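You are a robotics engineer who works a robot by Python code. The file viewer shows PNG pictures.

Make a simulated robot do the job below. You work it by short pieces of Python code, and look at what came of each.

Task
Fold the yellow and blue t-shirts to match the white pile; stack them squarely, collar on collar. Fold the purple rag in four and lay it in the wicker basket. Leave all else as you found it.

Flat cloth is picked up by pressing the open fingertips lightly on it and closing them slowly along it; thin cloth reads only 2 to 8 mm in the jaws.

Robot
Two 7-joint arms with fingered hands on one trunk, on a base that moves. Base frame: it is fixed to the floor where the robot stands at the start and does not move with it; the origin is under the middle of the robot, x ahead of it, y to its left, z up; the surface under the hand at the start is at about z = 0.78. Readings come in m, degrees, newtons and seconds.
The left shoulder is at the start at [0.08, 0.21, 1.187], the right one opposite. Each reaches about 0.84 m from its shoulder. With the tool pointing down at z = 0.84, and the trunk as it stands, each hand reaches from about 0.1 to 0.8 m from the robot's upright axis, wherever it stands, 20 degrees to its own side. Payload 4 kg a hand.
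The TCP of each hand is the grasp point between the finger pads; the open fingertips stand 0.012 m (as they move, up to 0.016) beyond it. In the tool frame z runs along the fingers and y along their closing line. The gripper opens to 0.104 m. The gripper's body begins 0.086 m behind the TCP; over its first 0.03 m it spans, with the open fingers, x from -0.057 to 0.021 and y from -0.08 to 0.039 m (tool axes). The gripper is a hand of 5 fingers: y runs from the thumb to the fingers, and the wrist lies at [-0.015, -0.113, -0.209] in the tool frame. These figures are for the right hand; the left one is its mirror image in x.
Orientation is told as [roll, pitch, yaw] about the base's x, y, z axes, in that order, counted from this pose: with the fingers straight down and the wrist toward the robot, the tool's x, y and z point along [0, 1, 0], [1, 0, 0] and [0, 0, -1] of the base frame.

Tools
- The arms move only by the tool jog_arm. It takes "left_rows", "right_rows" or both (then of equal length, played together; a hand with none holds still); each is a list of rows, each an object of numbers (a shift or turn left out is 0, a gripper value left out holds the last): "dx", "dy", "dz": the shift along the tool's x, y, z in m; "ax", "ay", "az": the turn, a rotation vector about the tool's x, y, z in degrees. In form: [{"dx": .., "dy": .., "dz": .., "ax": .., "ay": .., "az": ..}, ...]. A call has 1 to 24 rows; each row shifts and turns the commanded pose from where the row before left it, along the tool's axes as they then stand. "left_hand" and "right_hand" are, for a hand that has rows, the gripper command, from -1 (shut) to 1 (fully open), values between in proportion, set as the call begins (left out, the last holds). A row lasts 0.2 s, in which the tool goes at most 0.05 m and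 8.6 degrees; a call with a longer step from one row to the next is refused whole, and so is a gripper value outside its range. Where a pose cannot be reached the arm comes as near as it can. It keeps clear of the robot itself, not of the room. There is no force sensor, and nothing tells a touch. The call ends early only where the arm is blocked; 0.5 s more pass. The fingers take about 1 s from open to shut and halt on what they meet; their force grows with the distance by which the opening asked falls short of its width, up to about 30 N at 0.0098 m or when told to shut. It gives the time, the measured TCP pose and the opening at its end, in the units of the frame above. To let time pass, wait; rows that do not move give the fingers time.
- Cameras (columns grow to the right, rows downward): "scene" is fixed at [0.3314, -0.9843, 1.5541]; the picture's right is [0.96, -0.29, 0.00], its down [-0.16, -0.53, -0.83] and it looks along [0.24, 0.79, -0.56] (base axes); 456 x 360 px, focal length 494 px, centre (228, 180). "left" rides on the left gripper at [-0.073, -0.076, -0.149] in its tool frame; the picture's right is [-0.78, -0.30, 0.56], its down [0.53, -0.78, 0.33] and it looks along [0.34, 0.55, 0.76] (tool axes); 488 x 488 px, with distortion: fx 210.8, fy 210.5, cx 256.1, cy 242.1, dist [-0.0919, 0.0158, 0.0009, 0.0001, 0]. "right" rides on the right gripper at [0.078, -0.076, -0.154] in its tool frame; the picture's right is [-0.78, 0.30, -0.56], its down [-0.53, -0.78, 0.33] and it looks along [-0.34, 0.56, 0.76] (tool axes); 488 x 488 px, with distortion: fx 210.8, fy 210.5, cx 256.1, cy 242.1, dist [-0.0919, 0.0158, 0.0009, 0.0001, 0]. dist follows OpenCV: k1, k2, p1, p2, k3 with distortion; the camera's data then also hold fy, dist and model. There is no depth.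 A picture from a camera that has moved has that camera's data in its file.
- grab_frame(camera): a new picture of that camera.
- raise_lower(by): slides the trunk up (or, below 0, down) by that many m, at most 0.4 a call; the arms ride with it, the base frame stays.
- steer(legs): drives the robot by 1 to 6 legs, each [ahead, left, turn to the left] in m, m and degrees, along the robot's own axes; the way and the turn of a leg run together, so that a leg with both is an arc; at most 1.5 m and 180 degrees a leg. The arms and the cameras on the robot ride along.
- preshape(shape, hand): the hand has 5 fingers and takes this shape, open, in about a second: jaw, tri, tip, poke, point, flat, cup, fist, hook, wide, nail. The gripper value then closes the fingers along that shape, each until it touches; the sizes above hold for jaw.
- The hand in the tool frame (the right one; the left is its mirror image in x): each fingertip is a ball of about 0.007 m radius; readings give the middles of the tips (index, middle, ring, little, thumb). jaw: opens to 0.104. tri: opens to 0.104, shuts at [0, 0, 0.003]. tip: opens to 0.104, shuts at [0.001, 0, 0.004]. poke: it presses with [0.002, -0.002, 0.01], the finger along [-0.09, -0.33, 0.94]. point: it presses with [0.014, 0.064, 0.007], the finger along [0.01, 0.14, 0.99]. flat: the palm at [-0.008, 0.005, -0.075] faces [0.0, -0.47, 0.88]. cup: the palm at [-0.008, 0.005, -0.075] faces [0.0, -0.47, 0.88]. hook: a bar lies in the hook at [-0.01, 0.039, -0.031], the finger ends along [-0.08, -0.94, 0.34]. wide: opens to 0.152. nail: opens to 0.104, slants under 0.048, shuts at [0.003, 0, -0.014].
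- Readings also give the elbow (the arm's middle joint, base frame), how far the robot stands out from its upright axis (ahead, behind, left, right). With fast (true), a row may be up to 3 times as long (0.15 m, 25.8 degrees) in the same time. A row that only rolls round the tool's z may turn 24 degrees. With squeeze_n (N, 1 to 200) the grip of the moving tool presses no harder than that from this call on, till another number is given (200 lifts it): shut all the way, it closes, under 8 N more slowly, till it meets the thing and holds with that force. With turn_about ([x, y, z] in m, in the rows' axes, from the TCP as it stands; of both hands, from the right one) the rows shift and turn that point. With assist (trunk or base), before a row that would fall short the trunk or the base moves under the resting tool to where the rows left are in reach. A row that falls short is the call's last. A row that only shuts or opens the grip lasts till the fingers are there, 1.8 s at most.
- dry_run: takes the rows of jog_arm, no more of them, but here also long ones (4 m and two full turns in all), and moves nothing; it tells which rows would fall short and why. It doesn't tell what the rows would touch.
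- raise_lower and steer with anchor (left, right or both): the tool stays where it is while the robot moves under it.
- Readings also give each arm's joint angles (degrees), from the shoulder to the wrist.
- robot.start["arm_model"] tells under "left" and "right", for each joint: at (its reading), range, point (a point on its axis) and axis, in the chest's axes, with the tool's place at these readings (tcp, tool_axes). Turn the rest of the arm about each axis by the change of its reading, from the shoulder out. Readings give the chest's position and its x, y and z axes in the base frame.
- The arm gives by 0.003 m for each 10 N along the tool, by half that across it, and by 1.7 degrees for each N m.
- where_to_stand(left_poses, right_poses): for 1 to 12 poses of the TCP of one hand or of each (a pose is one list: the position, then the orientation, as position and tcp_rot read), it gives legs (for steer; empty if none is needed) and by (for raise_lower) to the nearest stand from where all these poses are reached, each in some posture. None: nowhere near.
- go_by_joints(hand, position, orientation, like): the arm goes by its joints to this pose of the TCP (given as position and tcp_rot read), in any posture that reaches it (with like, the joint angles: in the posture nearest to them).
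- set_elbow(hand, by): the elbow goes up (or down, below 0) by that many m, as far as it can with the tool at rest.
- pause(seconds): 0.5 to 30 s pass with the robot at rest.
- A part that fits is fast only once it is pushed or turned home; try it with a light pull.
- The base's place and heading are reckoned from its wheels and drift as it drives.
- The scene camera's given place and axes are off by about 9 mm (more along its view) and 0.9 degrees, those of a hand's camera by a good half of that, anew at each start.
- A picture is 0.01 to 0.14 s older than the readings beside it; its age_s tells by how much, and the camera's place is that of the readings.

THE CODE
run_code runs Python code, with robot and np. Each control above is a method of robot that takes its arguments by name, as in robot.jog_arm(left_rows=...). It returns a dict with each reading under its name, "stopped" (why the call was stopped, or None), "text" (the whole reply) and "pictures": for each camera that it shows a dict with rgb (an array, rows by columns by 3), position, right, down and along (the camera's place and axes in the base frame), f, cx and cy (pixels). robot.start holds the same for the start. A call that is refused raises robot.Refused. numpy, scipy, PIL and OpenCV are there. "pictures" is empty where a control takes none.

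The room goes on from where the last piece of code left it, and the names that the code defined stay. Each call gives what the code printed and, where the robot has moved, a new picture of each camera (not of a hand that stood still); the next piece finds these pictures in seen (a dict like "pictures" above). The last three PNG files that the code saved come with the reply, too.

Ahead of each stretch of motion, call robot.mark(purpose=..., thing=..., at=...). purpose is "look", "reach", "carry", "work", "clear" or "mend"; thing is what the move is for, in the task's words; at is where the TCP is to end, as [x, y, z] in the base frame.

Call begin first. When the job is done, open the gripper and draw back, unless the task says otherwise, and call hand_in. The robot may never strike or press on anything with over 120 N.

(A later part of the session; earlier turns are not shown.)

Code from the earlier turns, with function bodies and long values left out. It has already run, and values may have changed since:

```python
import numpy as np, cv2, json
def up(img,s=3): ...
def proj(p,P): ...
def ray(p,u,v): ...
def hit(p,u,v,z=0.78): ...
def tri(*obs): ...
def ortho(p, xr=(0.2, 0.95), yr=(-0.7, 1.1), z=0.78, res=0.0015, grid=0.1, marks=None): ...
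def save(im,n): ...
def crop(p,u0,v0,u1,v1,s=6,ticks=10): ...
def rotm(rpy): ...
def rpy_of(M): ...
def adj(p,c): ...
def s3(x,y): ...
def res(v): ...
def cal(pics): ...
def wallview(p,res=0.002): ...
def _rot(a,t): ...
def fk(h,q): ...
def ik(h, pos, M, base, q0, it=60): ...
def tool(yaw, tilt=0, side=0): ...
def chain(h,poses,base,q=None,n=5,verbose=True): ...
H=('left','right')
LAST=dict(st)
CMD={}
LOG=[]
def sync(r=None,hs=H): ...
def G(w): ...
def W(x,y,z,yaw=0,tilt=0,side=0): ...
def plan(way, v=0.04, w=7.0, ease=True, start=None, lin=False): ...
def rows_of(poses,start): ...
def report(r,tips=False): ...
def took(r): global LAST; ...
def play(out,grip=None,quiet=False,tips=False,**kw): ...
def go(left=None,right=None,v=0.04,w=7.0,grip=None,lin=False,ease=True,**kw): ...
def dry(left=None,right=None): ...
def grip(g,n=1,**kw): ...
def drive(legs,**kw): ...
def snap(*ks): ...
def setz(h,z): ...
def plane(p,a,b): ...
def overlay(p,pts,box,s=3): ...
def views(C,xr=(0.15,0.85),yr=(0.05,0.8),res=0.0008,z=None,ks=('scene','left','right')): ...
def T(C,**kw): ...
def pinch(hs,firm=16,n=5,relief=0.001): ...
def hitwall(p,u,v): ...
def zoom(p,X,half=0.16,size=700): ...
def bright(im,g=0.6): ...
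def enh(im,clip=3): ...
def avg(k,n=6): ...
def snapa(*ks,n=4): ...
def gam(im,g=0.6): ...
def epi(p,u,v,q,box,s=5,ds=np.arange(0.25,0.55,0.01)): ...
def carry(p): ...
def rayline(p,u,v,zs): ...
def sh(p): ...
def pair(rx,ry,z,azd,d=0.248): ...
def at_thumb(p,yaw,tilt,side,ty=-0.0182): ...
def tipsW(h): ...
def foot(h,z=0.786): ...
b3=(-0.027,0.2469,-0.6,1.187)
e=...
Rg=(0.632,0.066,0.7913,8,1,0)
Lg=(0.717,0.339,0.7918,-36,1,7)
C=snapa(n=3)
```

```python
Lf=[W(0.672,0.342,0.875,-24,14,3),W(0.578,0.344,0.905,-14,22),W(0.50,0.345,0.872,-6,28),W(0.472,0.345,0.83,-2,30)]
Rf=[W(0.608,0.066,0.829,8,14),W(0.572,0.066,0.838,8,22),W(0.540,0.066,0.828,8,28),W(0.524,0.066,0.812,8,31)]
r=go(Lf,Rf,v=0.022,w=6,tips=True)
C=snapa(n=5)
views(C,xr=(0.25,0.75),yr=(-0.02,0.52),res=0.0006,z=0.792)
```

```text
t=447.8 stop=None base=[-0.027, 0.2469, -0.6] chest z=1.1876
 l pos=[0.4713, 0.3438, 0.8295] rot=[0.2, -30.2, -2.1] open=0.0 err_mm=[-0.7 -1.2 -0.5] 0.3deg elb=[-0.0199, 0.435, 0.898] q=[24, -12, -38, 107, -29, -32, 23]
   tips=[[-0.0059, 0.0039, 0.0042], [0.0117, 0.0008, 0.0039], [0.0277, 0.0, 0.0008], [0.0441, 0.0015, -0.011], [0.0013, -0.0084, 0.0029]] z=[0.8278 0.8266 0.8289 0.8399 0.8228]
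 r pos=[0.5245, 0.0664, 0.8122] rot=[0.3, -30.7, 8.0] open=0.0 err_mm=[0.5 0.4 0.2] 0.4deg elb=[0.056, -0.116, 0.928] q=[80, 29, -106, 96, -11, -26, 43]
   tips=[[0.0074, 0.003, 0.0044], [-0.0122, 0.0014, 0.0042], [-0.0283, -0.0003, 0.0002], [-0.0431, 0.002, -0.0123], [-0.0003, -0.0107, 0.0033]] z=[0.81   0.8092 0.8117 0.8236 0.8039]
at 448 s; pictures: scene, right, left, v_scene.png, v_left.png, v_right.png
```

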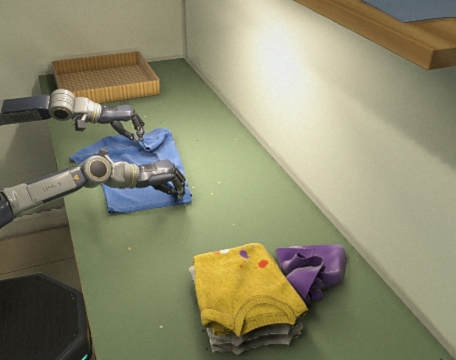

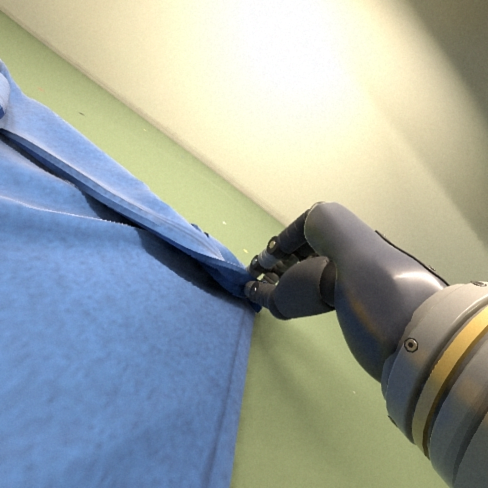

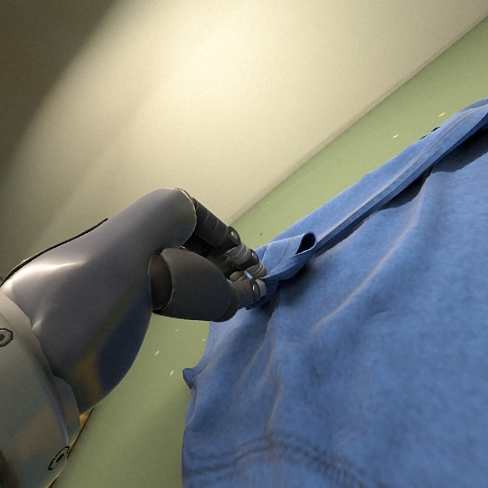

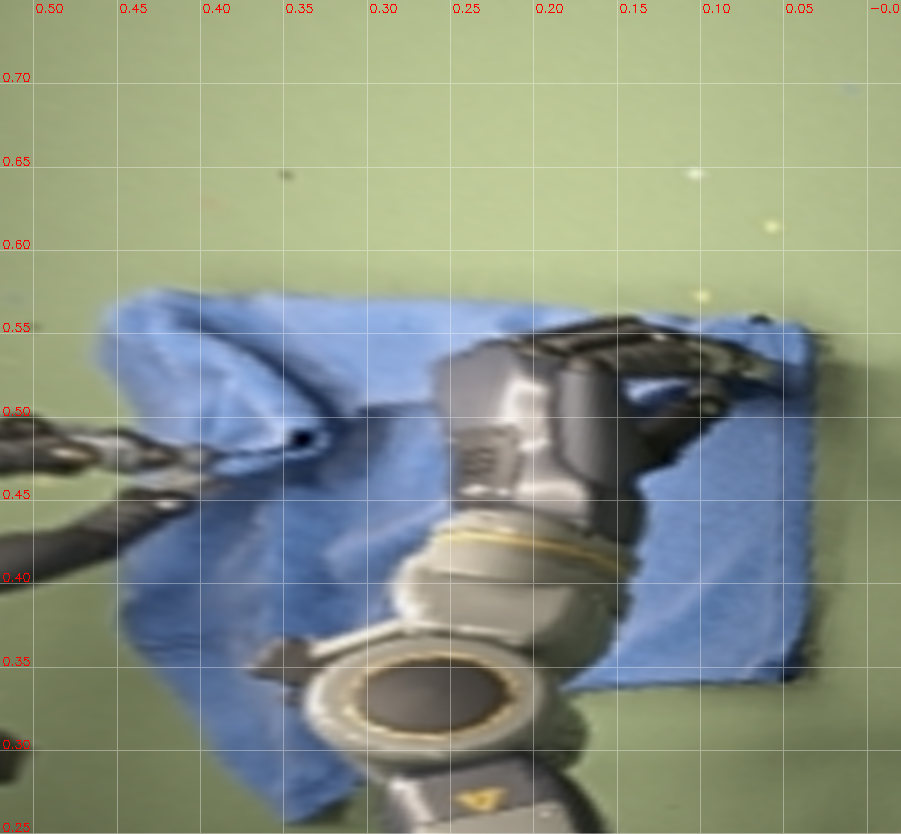

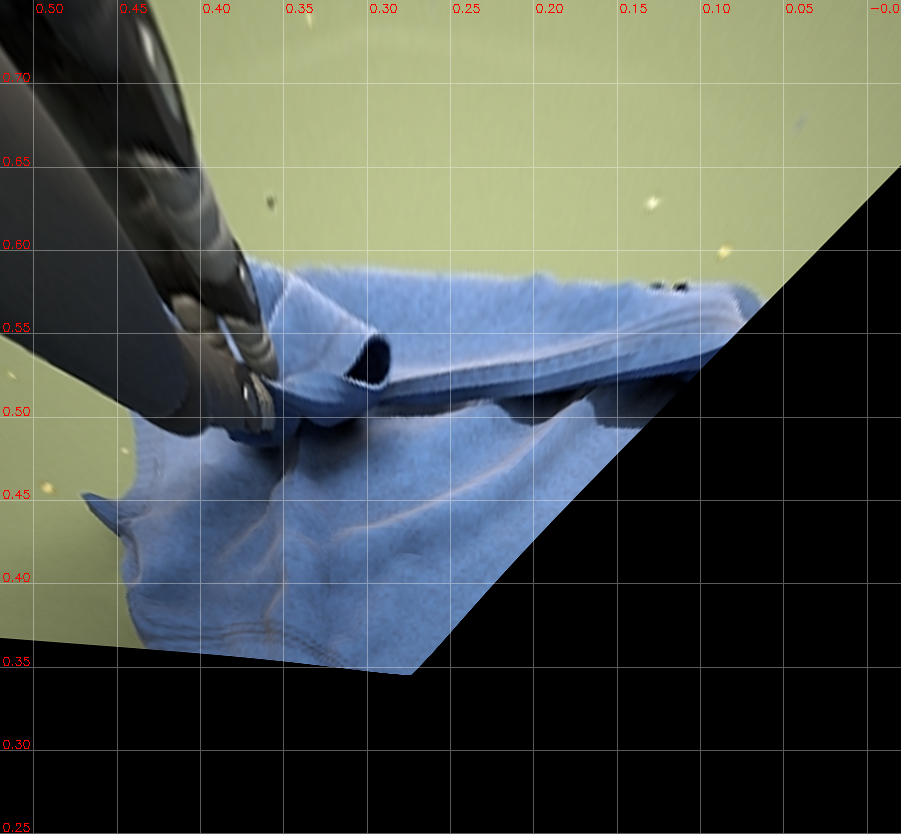

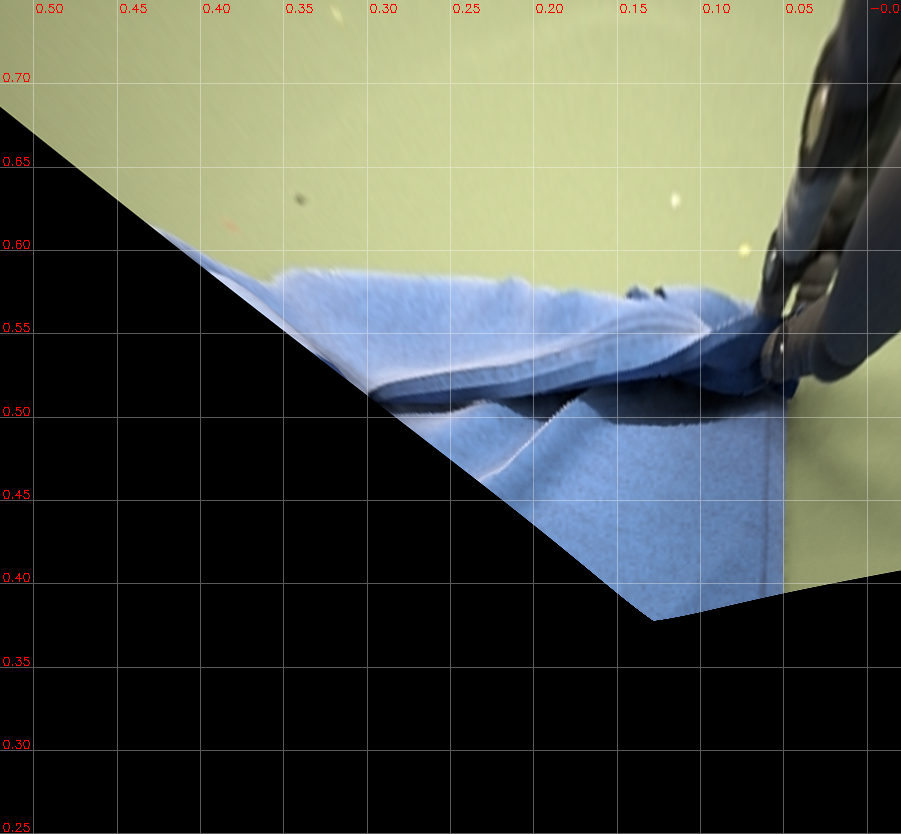

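```python
r=go([W(0.468,0.345,0.811,-2,30)],[W(0.534,0.066,0.804,8,31)],v=0.008,quiet=True)
robot.mark(purpose='clear',thing='blue t-shirt, far flap',at=[0.45,0.345,0.85])
r=grip({'left':0.024,'right':0.022},n=3,quiet=True)
robot.mark(purpose='reach',thing='blue t-shirt, near cuff and near hem edge',at=[0.265,0.345,0.85])
r=go([W(0.452,0.345,0.828,-2,28),W(0.38,0.36,0.875,-10,12),W(0.275,0.36,0.865,-30,0)],[W(0.520,0.066,0.820,8,29),W(0.45,0.068,0.865,10,14),W(0.352,0.07,0.85,12,0)],v=[0.014,0.035,0.035],w=7,tips=True,grip={'left':0.03,'right':0.03})
C=snapa(n=5)
views(C,xr=(0.2,0.7),yr=(-0.02,0.52),res=0.0006,z=0.788)
```

```text
t=453.0 stop=None base=[-0.027, 0.2469, -0.6] chest z=1.1877
 l pos=[0.2739, 0.359, 0.8643] rot=[0.1, 0.2, -30.1] open=0.0314 err_mm=[-1.1 -1.  -0.7] 0.2deg elb=[-0.076, 0.42, 0.921] q=[18, -24, -23, 139, 8, -84, -28]
   tips=[[-0.0056, 0.0219, 0.0045], [0.0101, 0.0225, 0.004], [0.0276, 0.0234, -0.0003], [0.042, 0.0238, -0.0123], [0.0002, -0.0234, 0.0028]] z=[0.8597 0.8602 0.8646 0.8766 0.8616]
 r pos=[0.3525, 0.0694, 0.8501] rot=[0.1, 0.0, 12.2] open=0.0292 err_mm=[ 0.5 -0.6  0.1] 0.2deg elb=[0.063, -0.202, 1.003] q=[82, 50, -113, 127, 23, -69, 40]
   tips=[[0.0052, 0.0216, 0.0046], [-0.0107, 0.0217, 0.0035], [-0.0273, 0.0224, -0.0005], [-0.0439, 0.0235, -0.0116], [-0.0002, -0.0234, 0.0028]] z=[0.8455 0.8466 0.8506 0.8616 0.8473]
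at 453 s; pictures: scene, right, left, v_scene.png, v_left.png, v_right.png
```

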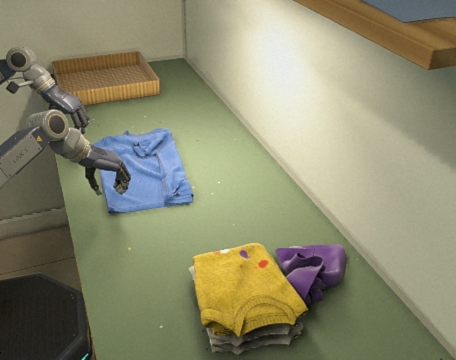

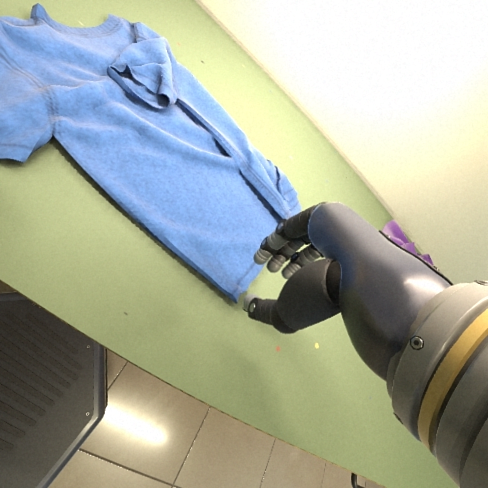

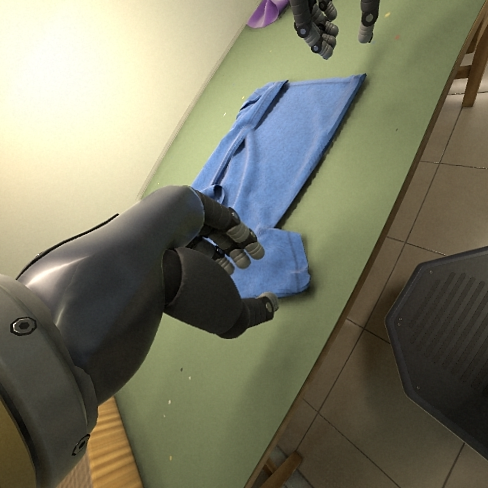

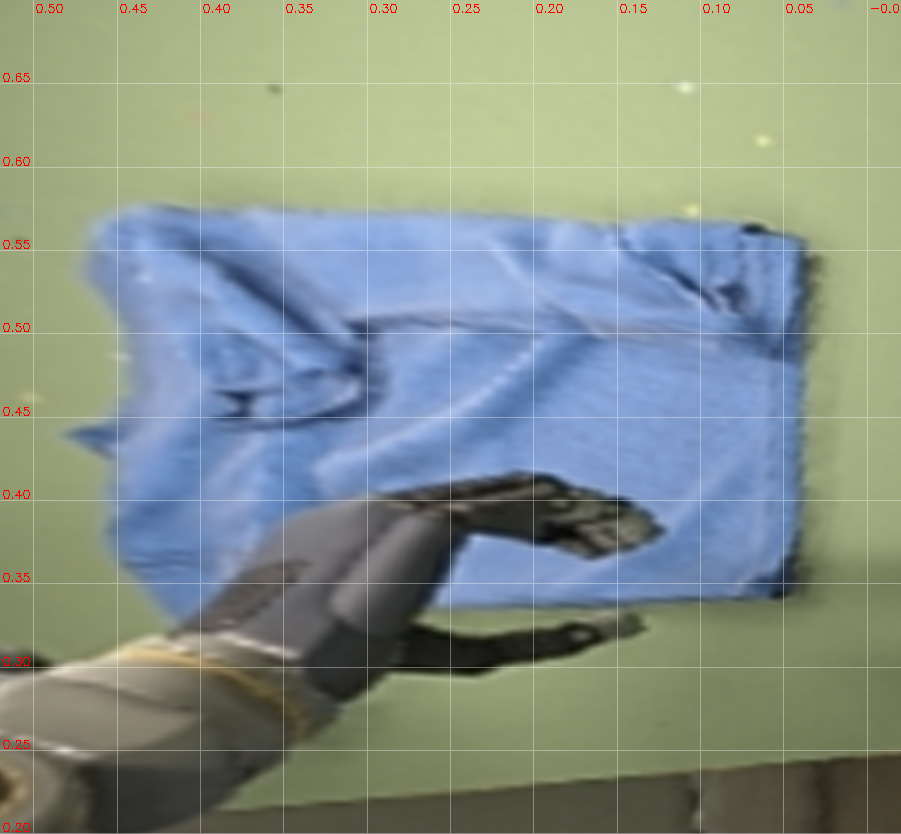

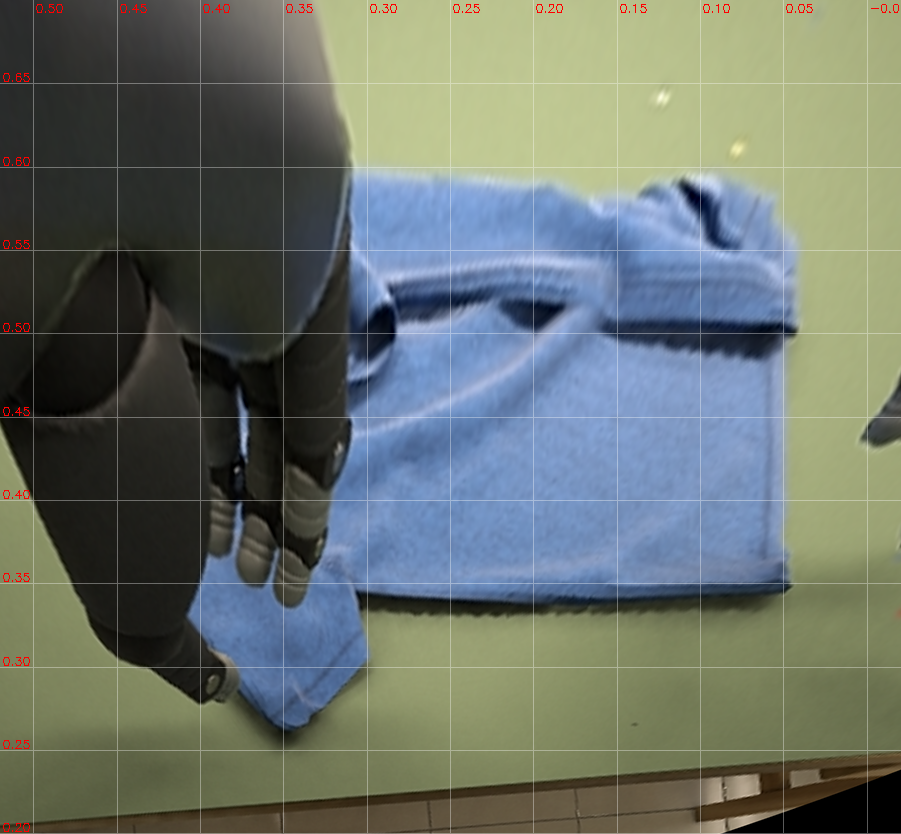

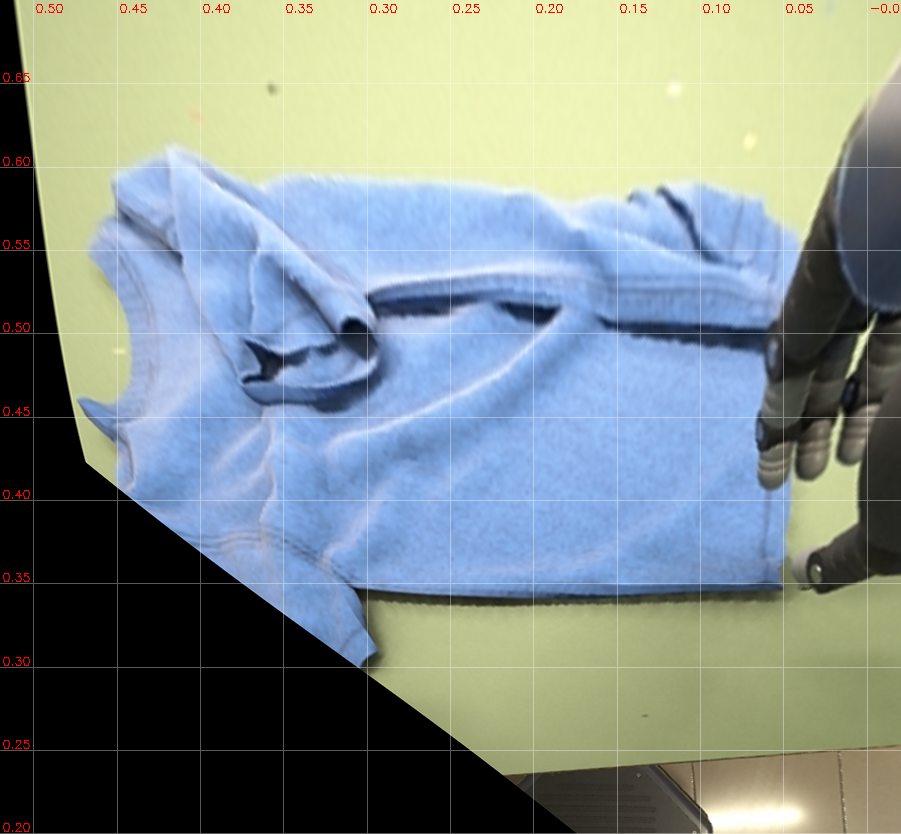

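```python
ql=np.array(LAST['left_joint angles'])
for yw in (-115,-100):
    P=[(0.275,0.36,0.865,-30,0,0),(0.281,0.337,0.83,yw,0,0),(0.281,0.337,0.792,yw,0,0),(0.40,0.34,0.89,yw+10,0,-8),(0.52,0.34,0.82,yw+15,0,-12)]
    chain('left',P,b3,ql,n=8); dry([W(*p) for p in P[1:]])
chain('left',[(0.275,0.36,0.865,-30,0,0),(0.281,0.337,0.792,25,0,0),(0.52,0.34,0.82,0,-18,0)],b3,ql,n=8)
save(enh(bright(crop(C['left'],220,205,340,315,8)),2),'l.png')
```

```text
l [  0.28   0.36   0.86 -30.     0.     0.  ] err 0.000 [ 18. -23. -23. 139.   8. -85. -27.] elb [-0.07  0.42  0.92] wr [0.18 0.43 1.07]
l [   0.28    0.34    0.83 -115.      0.      0.  ] err 0.000 [  49.   15.  -61.  108.   56. -114.  -80.] elb [0.09 0.52 0.9 ] wr [0.34 0.43 1.04]
l [   0.28    0.34    0.79 -115.      0.      0.  ] err 0.000 [  53.   10.  -63.  103.   49. -111.  -88.] elb [0.07 0.5  0.89] wr [0.34 0.43 1.  ]
l [   0.4     0.34    0.89 -105.      0.     -8.  ] err 0.000 [  28.   45.  -48.   83.   74. -108.  -63.] elb [0.23 0.56 0.97] wr [0.47 0.44 1.1 ]
l [   0.52    0.34    0.82 -100.      0.    -12.  ] err 0.000 [ 11.  60. -45.  33.  75. -95. -84.] elb [0.31 0.52 1.03] wr [0.6  0.44 1.02]
every row is in reach
left fingertips at the last pose, as now bent (base frame): [[0.509, 0.319, 0.817], [0.526, 0.316, 0.813], [0.543, 0.312, 0.814], [0.558, 0.308, 0.823], [0.523, 0.362, 0.817]]
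l [  0.28   0.36   0.86 -30.     0.     0.  ] err 0.000 [ 18. -23. -23. 139.   8. -85. -27.] elb [-0.07  0.42  0.92] wr [0.18 0.43 1.07]
l [   0.28    0.34    0.83 -100.      0.      0.  ] err 0.000 [  31.    4.  -35.  113.   44. -114.  -77.] elb [0.06 0.47 0.89] wr [0.32 0.45 1.04]
l [   0.28    0.34    0.79 -100.      0.      0.  ] err 0.000 [  32.   -0.  -34.  109.   39. -109.  -85.] elb [0.04 0.46 0.89] wr [0.32 0.45 1.  ]
l [  0.4    0.34   0.89 -90.     0.    -8.  ] err 0.000 [  21.   35.  -30.   90.   60. -111.  -55.] elb [0.2  0.52 0.93] wr [0.44 0.45 1.1 ]
l [  0.52   0.34   0.82 -85.     0.   -12.  ] err 0.000 [ 12.  51. -28.  46.  60. -94. -70.] elb [0.27 0.51 0.99] wr [0.57 0.46 1.02]
every row is in reach
left fingertips at the last pose, as now bent (base frame): [[0.515, 0.316, 0.817], [0.532, 0.318, 0.813], [0.549, 0.318, 0.814], [0.565, 0.319, 0.823], [0.517, 0.362, 0.817]]
l [  0.28   0.36   0.86 -30.     0.     0.  ] err 0.000 [ 18. -23. -23. 139.   8. -85. -27.] elb [-0.07  0.42  0.92] wr [0.18 0.43 1.07]
l [ 0.28  0.34  0.79 25.    0.    0.  ] err 0.000 [ 35. -42. -56. 120. -57. -64.  42.] elb [-0.12  0.35  0.97] wr [0.17 0.3  1.  ]
l [  0.52   0.34   0.82   0.   -18.     0.  ] err 0.105 [106. -61. -85.  89. -55. -67. -26.] elb [0.11 0.2  1.04] wr [0.39 0.3  1.03]
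at 453 s; pictures: scene, l.png
```

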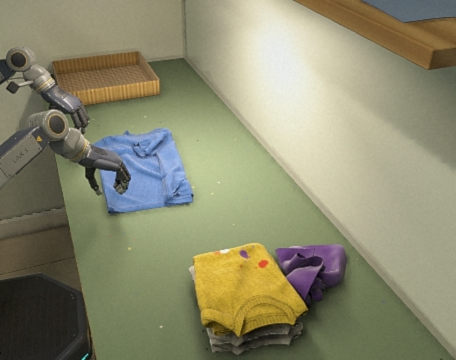

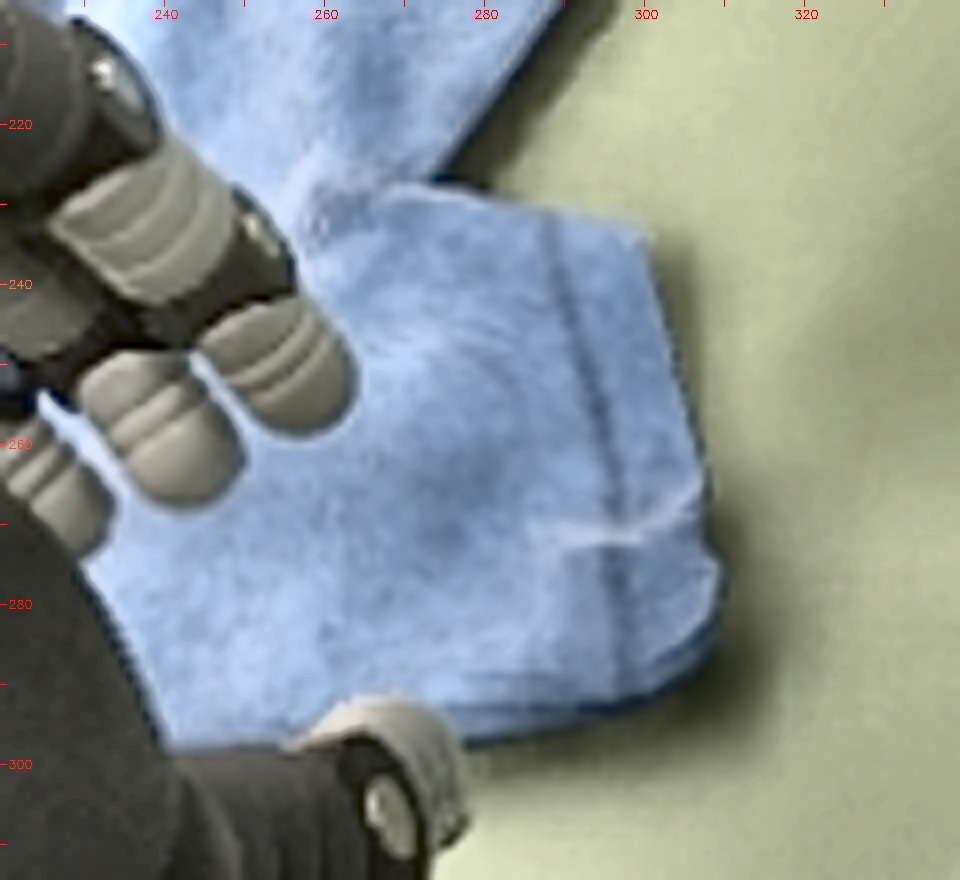

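```python
r=go([W(0.279,0.361,0.82,-40,1),W(0.279,0.361,0.7918,-42,1)],[W(0.349,0.072,0.82,10,1),W(0.349,0.072,0.7914,10,1)],v=[0.025,0.012],w=7,tips=True,grip={'left':0.036,'right':0.034})
r=play({h:[CMD[h]]*7 for h in H},{'left':0,'right':0},squeeze_n=7.5,tips=True)
robot.mark(purpose='work',thing='blue t-shirt, fold the near side in',at=[0.495,0.36,0.815])
r=go([W(0.284,0.361,0.828,-38,-2)],[W(0.352,0.072,0.812,10,-3)],v=0.014,tips=True,squeeze_n=10)
C=snapa(n=3)
save(bright(crop(C['scene'],40,100,240,230,5)),'s.png'); save(bright(crop(C['right'],100,100,360,360,3)),'r.png'); save(bright(crop(C['left'],200,130,400,350,4)),'l.png')
```

```text
t=454.6 stop=None base=[-0.027, 0.2469, -0.6] chest z=1.1878
 l pos=[0.2781, 0.3599, 0.7925] rot=[-0.1, -1.0, -41.9] open=0.0366 err_mm=[-0.9 -1.1  0.7] 0.1deg elb=[-0.089, 0.416, 0.929] q=[17, -27, -12, 126, 23, -74, -50]
   tips=[[-0.0054, 0.0249, 0.0042], [0.0108, 0.0252, 0.004], [0.0275, 0.0261, 0.0003], [0.0422, 0.0281, -0.0117], [-0.0005, -0.0262, 0.0032]] z=[0.7887 0.7889 0.7926 0.8046 0.7888]
 r pos=[0.3494, 0.0719, 0.7926] rot=[0.2, -1.0, 10.1] open=0.0333 err_mm=[ 0.4 -0.1  1.2] 0.2deg elb=[0.04, -0.191, 0.99] q=[88, 46, -126, 120, 10, -59, 44]
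   tips=[[0.0059, 0.0237, 0.0041], [-0.0115, 0.0243, 0.004], [-0.028, 0.024, -0.0002], [-0.0425, 0.0271, -0.012], [-0.0001, -0.0256, 0.0035]] z=[0.7889 0.789  0.7931 0.8049 0.7887]
t=456.9 stop=None base=[-0.0271, 0.2469, -0.6] chest z=1.1877
 l pos=[0.2784, 0.3599, 0.7931] rot=[0.0, -1.0, -41.9] open=0.0 err_mm=[-0.6 -1.1  1.3] 0.1deg elb=[-0.089, 0.416, 0.928] q=[17, -27, -12, 126, 23, -75, -50]
   tips=[[-0.0059, 0.0014, 0.0036], [0.0117, 0.0004, 0.0044], [0.0285, 0.0006, 0.0013], [0.0435, 0.0019, -0.0119], [0.0005, -0.0121, 0.0047]] z=[0.7895 0.7887 0.7918 0.805  0.7882]
 r pos=[0.3498, 0.0726, 0.7932] rot=[0.2, -1.1, 10.2] open=0.0 err_mm=[0.8 0.6 1.8] 0.3deg elb=[0.041, -0.191, 0.989] q=[88, 46, -126, 120, 10, -60, 44]
   tips=[[0.0058, 0.0048, 0.0049], [-0.0107, 0.0042, 0.0037], [-0.0279, -0.0002, 0.0011], [-0.0427, 0.0026, -0.0122], [0.0001, -0.0087, 0.0041]] z=[0.7884 0.7895 0.792  0.8053 0.7889]
t=458.3 stop=None base=[-0.027, 0.2469, -0.6] chest z=1.1877
 l pos=[0.2833, 0.3601, 0.8272] rot=[0.2, 2.2, -37.9] open=0.0 err_mm=[-0.7 -0.9 -0.8] 0.3deg elb=[-0.065, 0.426, 0.915] q=[17, -21, -18, 131, 15, -83, -37]
   tips=[[-0.0053, 0.0004, 0.0029], [0.0116, -0.0009, 0.0048], [0.0285, 0.0006, 0.0013], [0.0435, 0.0019, -0.0119], [0.0009, -0.0129, 0.0036]] z=[0.8243 0.8225 0.826  0.8392 0.8241]
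 r pos=[0.3527, 0.0722, 0.8122] rot=[0.0, 2.8, 10.1] open=0.0 err_mm=[0.7 0.2 0.2] 0.2deg elb=[0.064, -0.191, 0.989] q=[82, 47, -117, 122, 18, -68, 42]
   tips=[[0.0061, 0.0036, 0.0053], [-0.0117, 0.0028, 0.0046], [-0.0279, -0.0002, 0.0011], [-0.0427, 0.0026, -0.0122], [0.0001, -0.0087, 0.0041]] z=[0.8067 0.8075 0.8111 0.8243 0.8085]
at 458 s; pictures: scene, right, left, s.png, r.png, l.png
```

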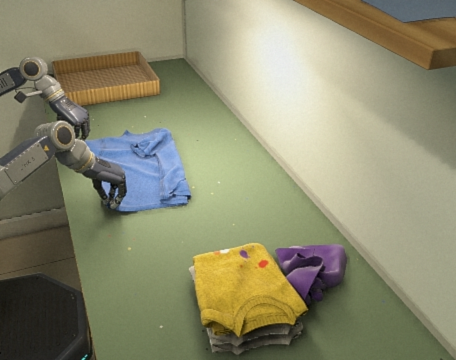

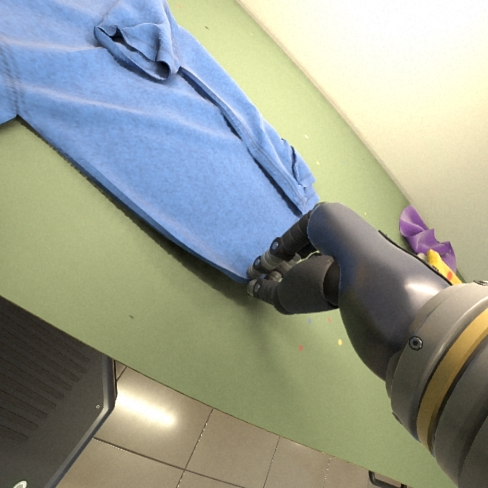

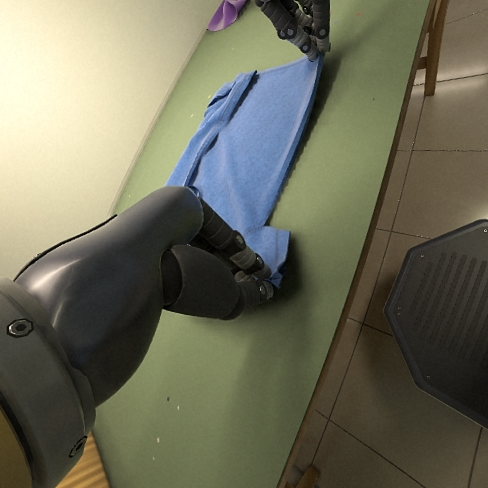

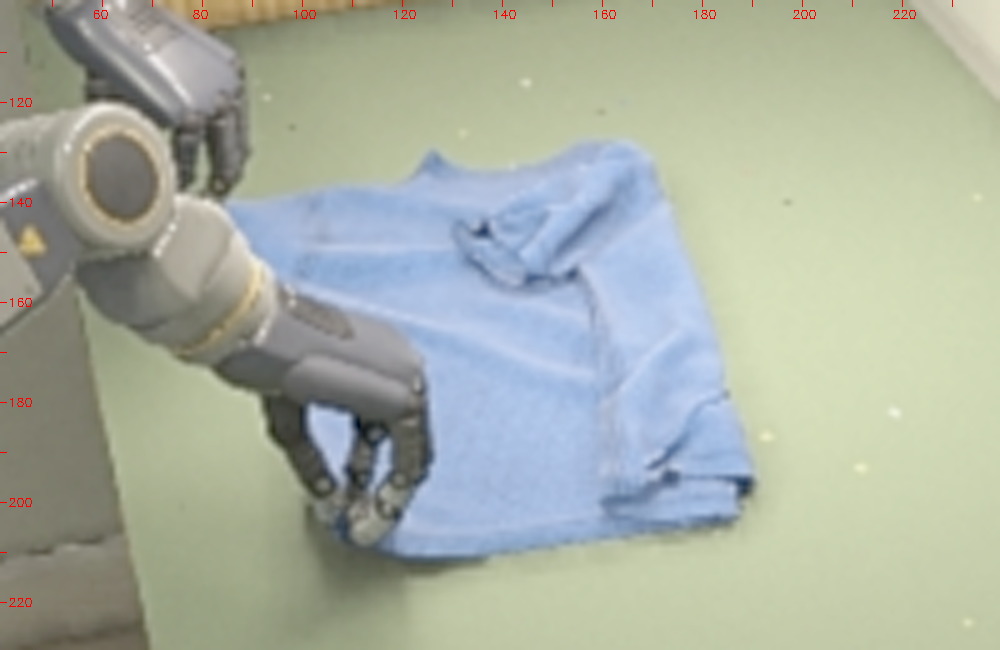

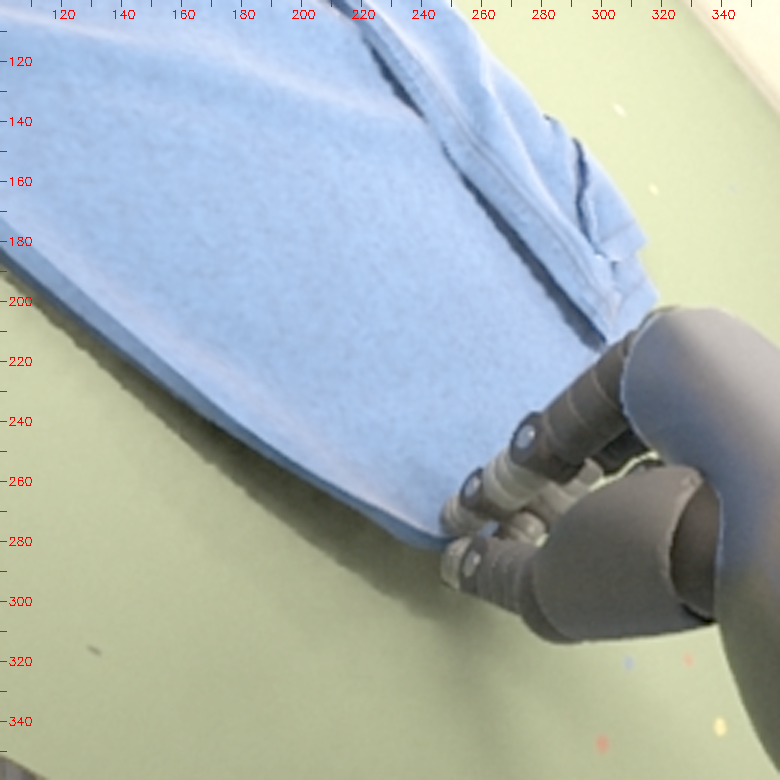

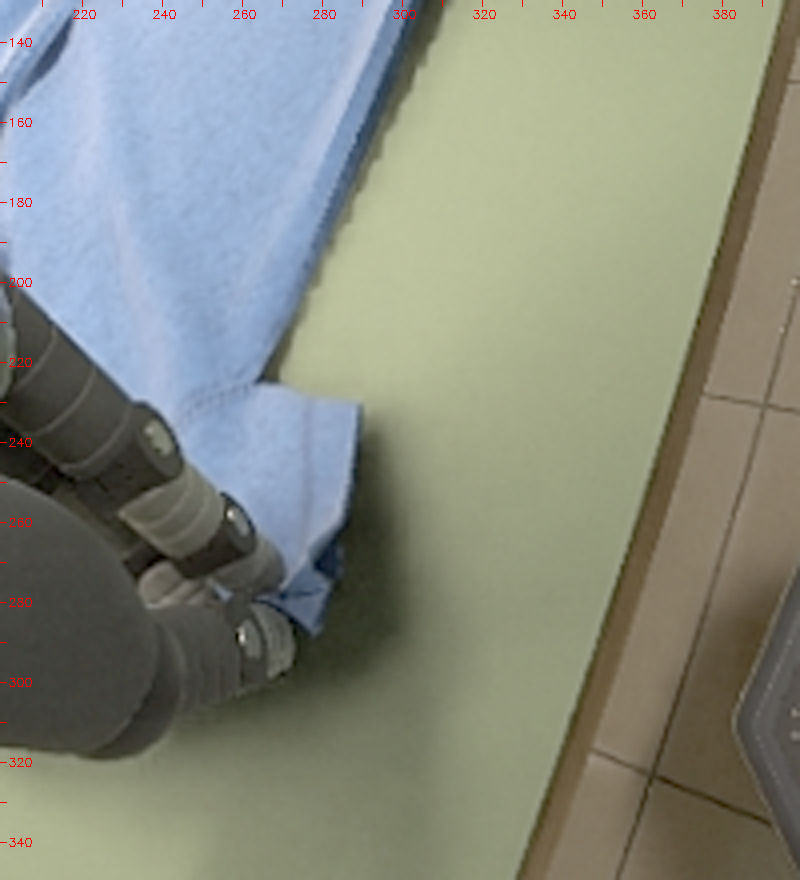

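```python
Lf=[W(0.318,0.362,0.868,-34,-6),W(0.40,0.363,0.892,-28,-11),W(0.462,0.363,0.866,-24,-15),W(0.488,0.363,0.835,-22,-17)]
Rf=[W(0.366,0.072,0.824,10,-8),W(0.388,0.072,0.830,11,-13),W(0.405,0.072,0.822,12,-17),W(0.413,0.072,0.812,12,-19)]
r=go(Lf,Rf,v=0.022,w=6,tips=True)
C=snapa(n=5)
views(C,xr=(0.25,0.7),yr=(-0.02,0.52),res=0.0006,z=0.79)
```

```text
t=461.4 stop=None base=[-0.027, 0.2469, -0.6] chest z=1.1872
 l pos=[0.487, 0.3621, 0.8345] rot=[0.1, 17.1, -22.1] open=0.0 err_mm=[-1.  -0.9 -0.5] 0.2deg elb=[0.199, 0.483, 0.923] q=[9, 32, -24, 86, 15, -95, -3]
   tips=[[-0.0053, 0.0004, 0.0029], [0.0116, -0.0009, 0.0048], [0.0285, 0.0006, 0.0013], [0.0435, 0.0019, -0.0119], [0.0009, -0.0129, 0.0036]] z=[0.8316 0.8302 0.8331 0.8454 0.8349]
 r pos=[0.4142, 0.0722, 0.8122] rot=[0.1, 18.7, 12.1] open=0.0 err_mm=[1.2 0.2 0.2] 0.3deg elb=[0.173, -0.169, 1.002] q=[54, 52, -90, 101, 42, -81, 32]
   tips=[[0.0061, 0.0036, 0.0053], [-0.0117, 0.0028, 0.0046], [-0.0279, -0.0002, 0.0011], [-0.0427, 0.0026, -0.0122], [0.0001, -0.0087, 0.0041]] z=[0.806  0.8069 0.8112 0.8229 0.8111]
at 461 s; pictures: scene, right, left, v_scene.png, v_left.png, v_right.png
```

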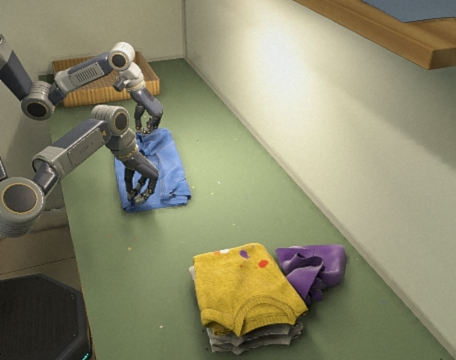

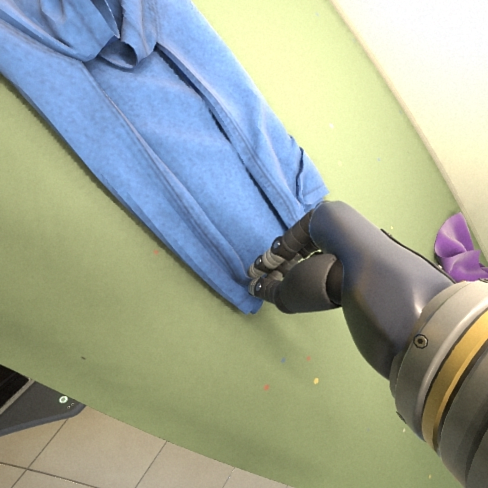

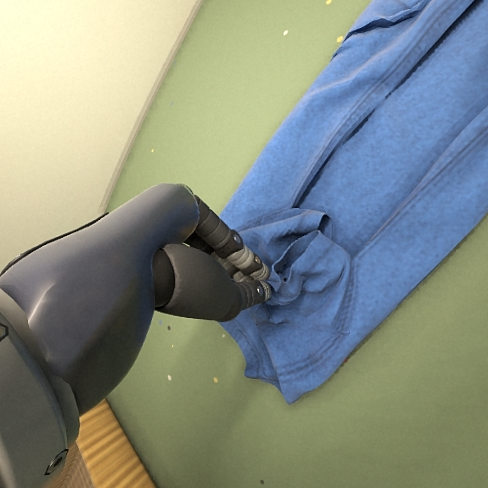

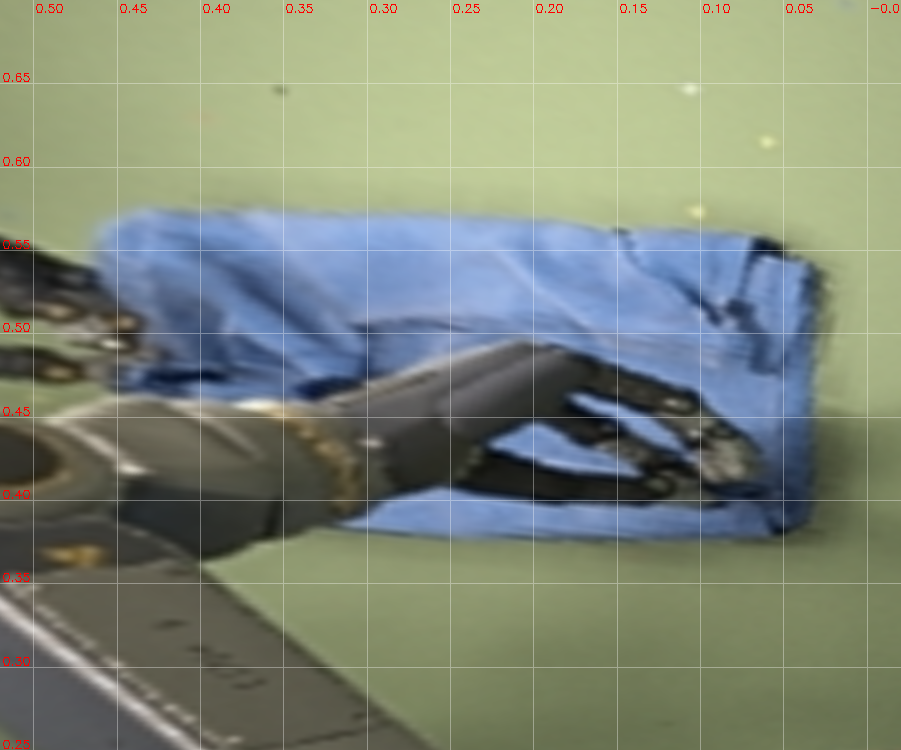

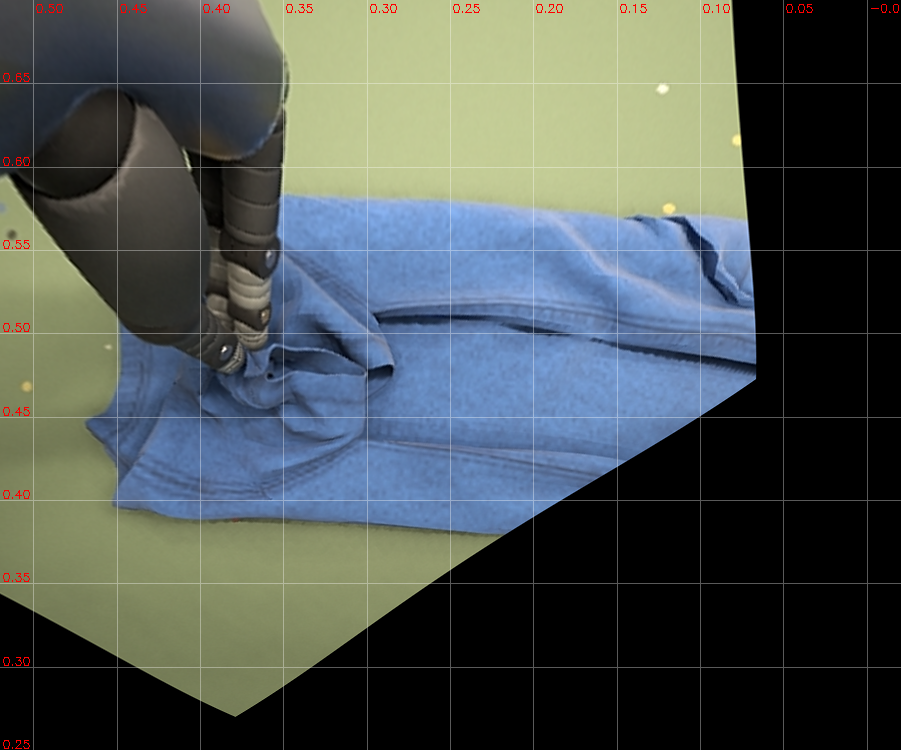

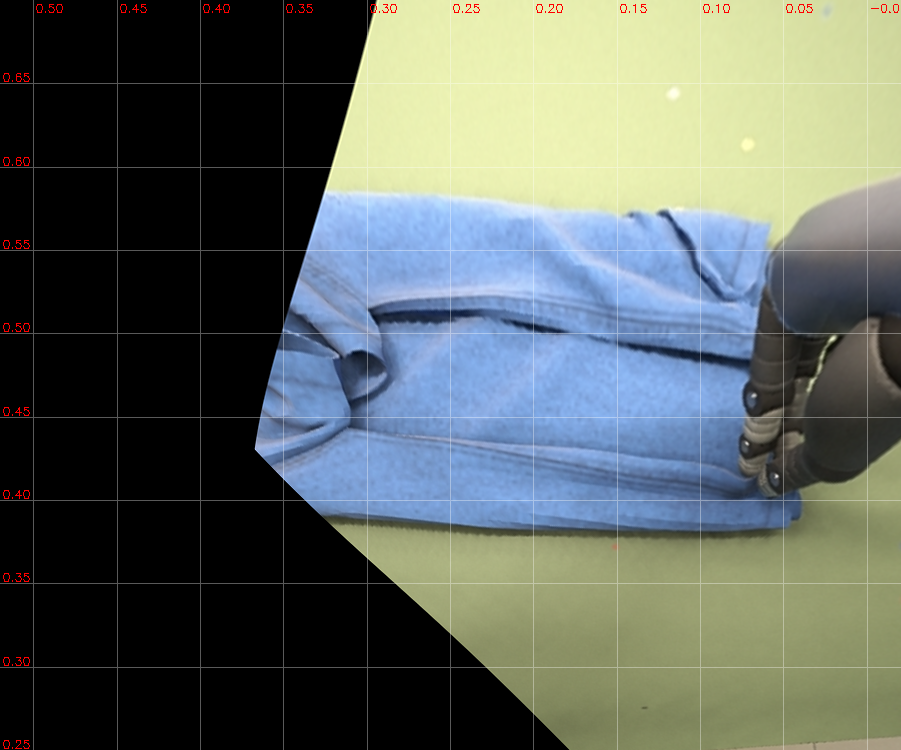

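```python
r=go([W(0.505,0.362,0.829,-22,-17),W(0.518,0.361,0.820,-22,-17)],[W(0.425,0.071,0.810,12,-19),W(0.434,0.070,0.804,12,-19)],v=0.008,quiet=True)
C=snapa(n=5)
views(C,xr=(0.3,0.65),yr=(-0.02,0.52),res=0.0006,z=0.79)
```

```text
at 463 s; pictures: scene, right, left, v_scene.png, v_left.png, v_right.png
```

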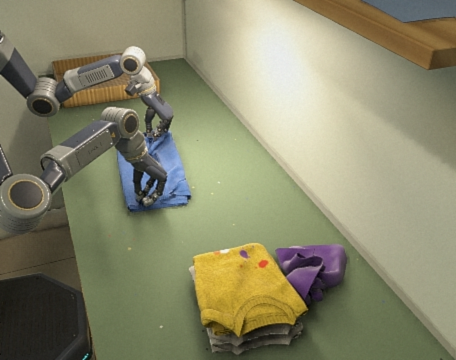

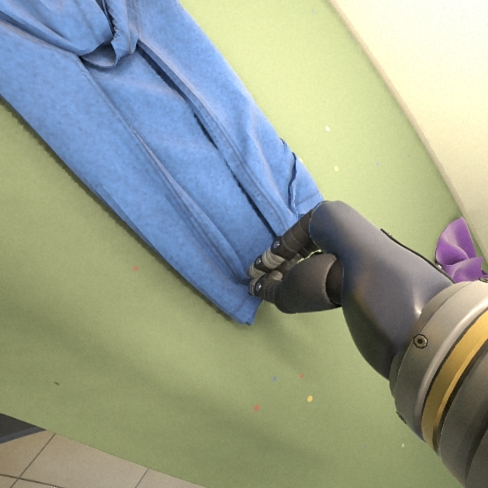

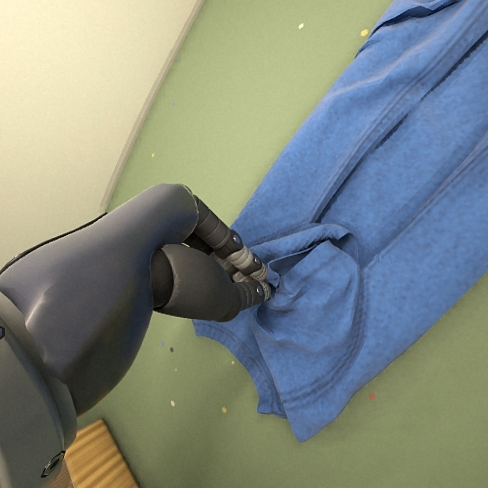

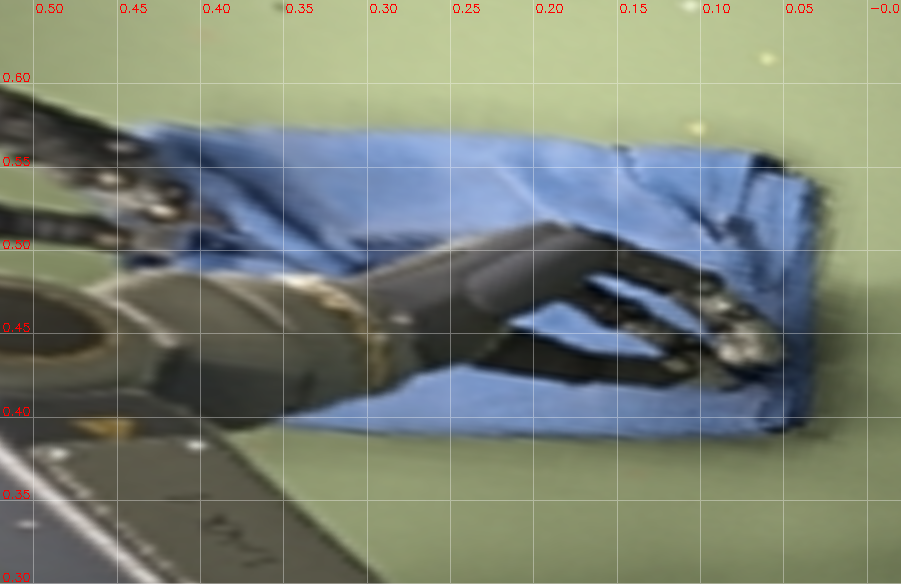

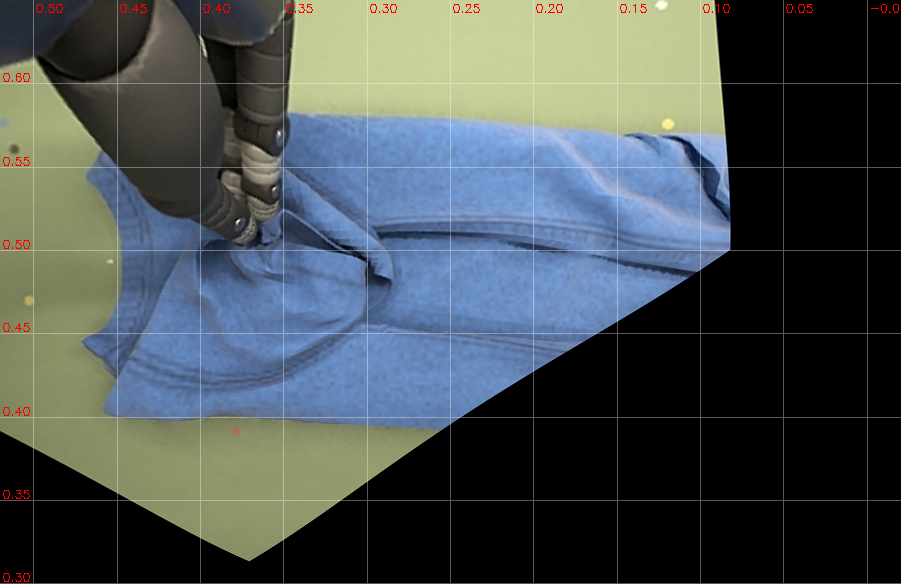

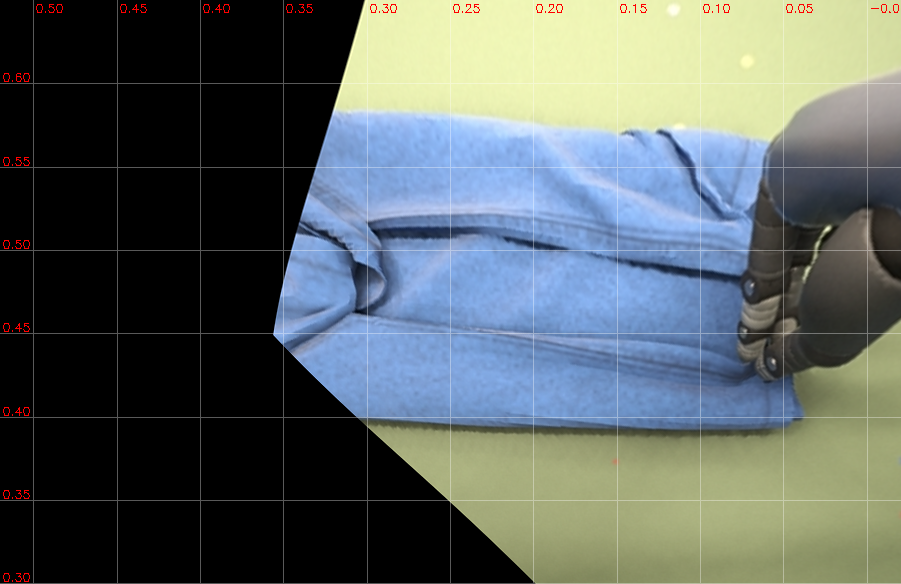

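```python
robot.mark(purpose='clear',thing='blue t-shirt, near flap',at=[0.53,0.355,0.86])
r=grip({'left':0.024,'right':0.022},n=3,quiet=True)
robot.mark(purpose='reach',thing='blue t-shirt, shoulder corners',at=[0.56,0.45,0.87])
r=go([W(0.530,0.356,0.838,-22,-15),W(0.55,0.40,0.875,-50,-6),W(0.565,0.47,0.875,-82,0)],[W(0.446,0.072,0.820,12,-17),W(0.44,0.20,0.885,45,-6),W(0.41,0.43,0.875,80,0)],v=[0.014,0.04,0.04],w=7.5,tips=True,grip={'left':0.04,'right':0.042})
C=snapa(n=6)
views(C,xr=(0.3,0.68),yr=(-0.02,0.56),res=0.0006,z=0.795)
```

```text
t=468.5 stop=None base=[-0.027, 0.2469, -0.6] chest z=1.1871
 l pos=[0.5649, 0.4695, 0.8746] rot=[0.0, -0.1, -82.0] open=0.0392 err_mm=[-0.1 -0.5 -0.4] 0.1deg elb=[0.274, 0.548, 1.001] q=[23, 55, -18, 49, 53, -100, -82]
   tips=[[-0.0059, 0.027, 0.0037], [0.0112, 0.0266, 0.0045], [0.0284, 0.0275, 0.0015], [0.0428, 0.0288, -0.0129], [0.0006, -0.0281, 0.0029]] z=[0.8709 0.8701 0.8731 0.8876 0.8717]
 r pos=[0.4105, 0.4303, 0.8747] rot=[0.2, -0.1, 80.2] open=0.0422 err_mm=[ 0.5  0.3 -0.3] 0.3deg elb=[0.321, 0.027, 1.053] q=[-3, 64, -76, 72, 68, -58, -11]
   tips=[[0.0057, 0.0273, 0.0043], [-0.0111, 0.0281, 0.0049], [-0.0265, 0.0286, -0.0002], [-0.0422, 0.0301, -0.012], [-0.0002, -0.0295, 0.0027]] z=[0.8705 0.8698 0.8749 0.8866 0.8719]
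at 469 s; pictures: scene, right, left, v_scene.png, v_left.png, v_right.png
```

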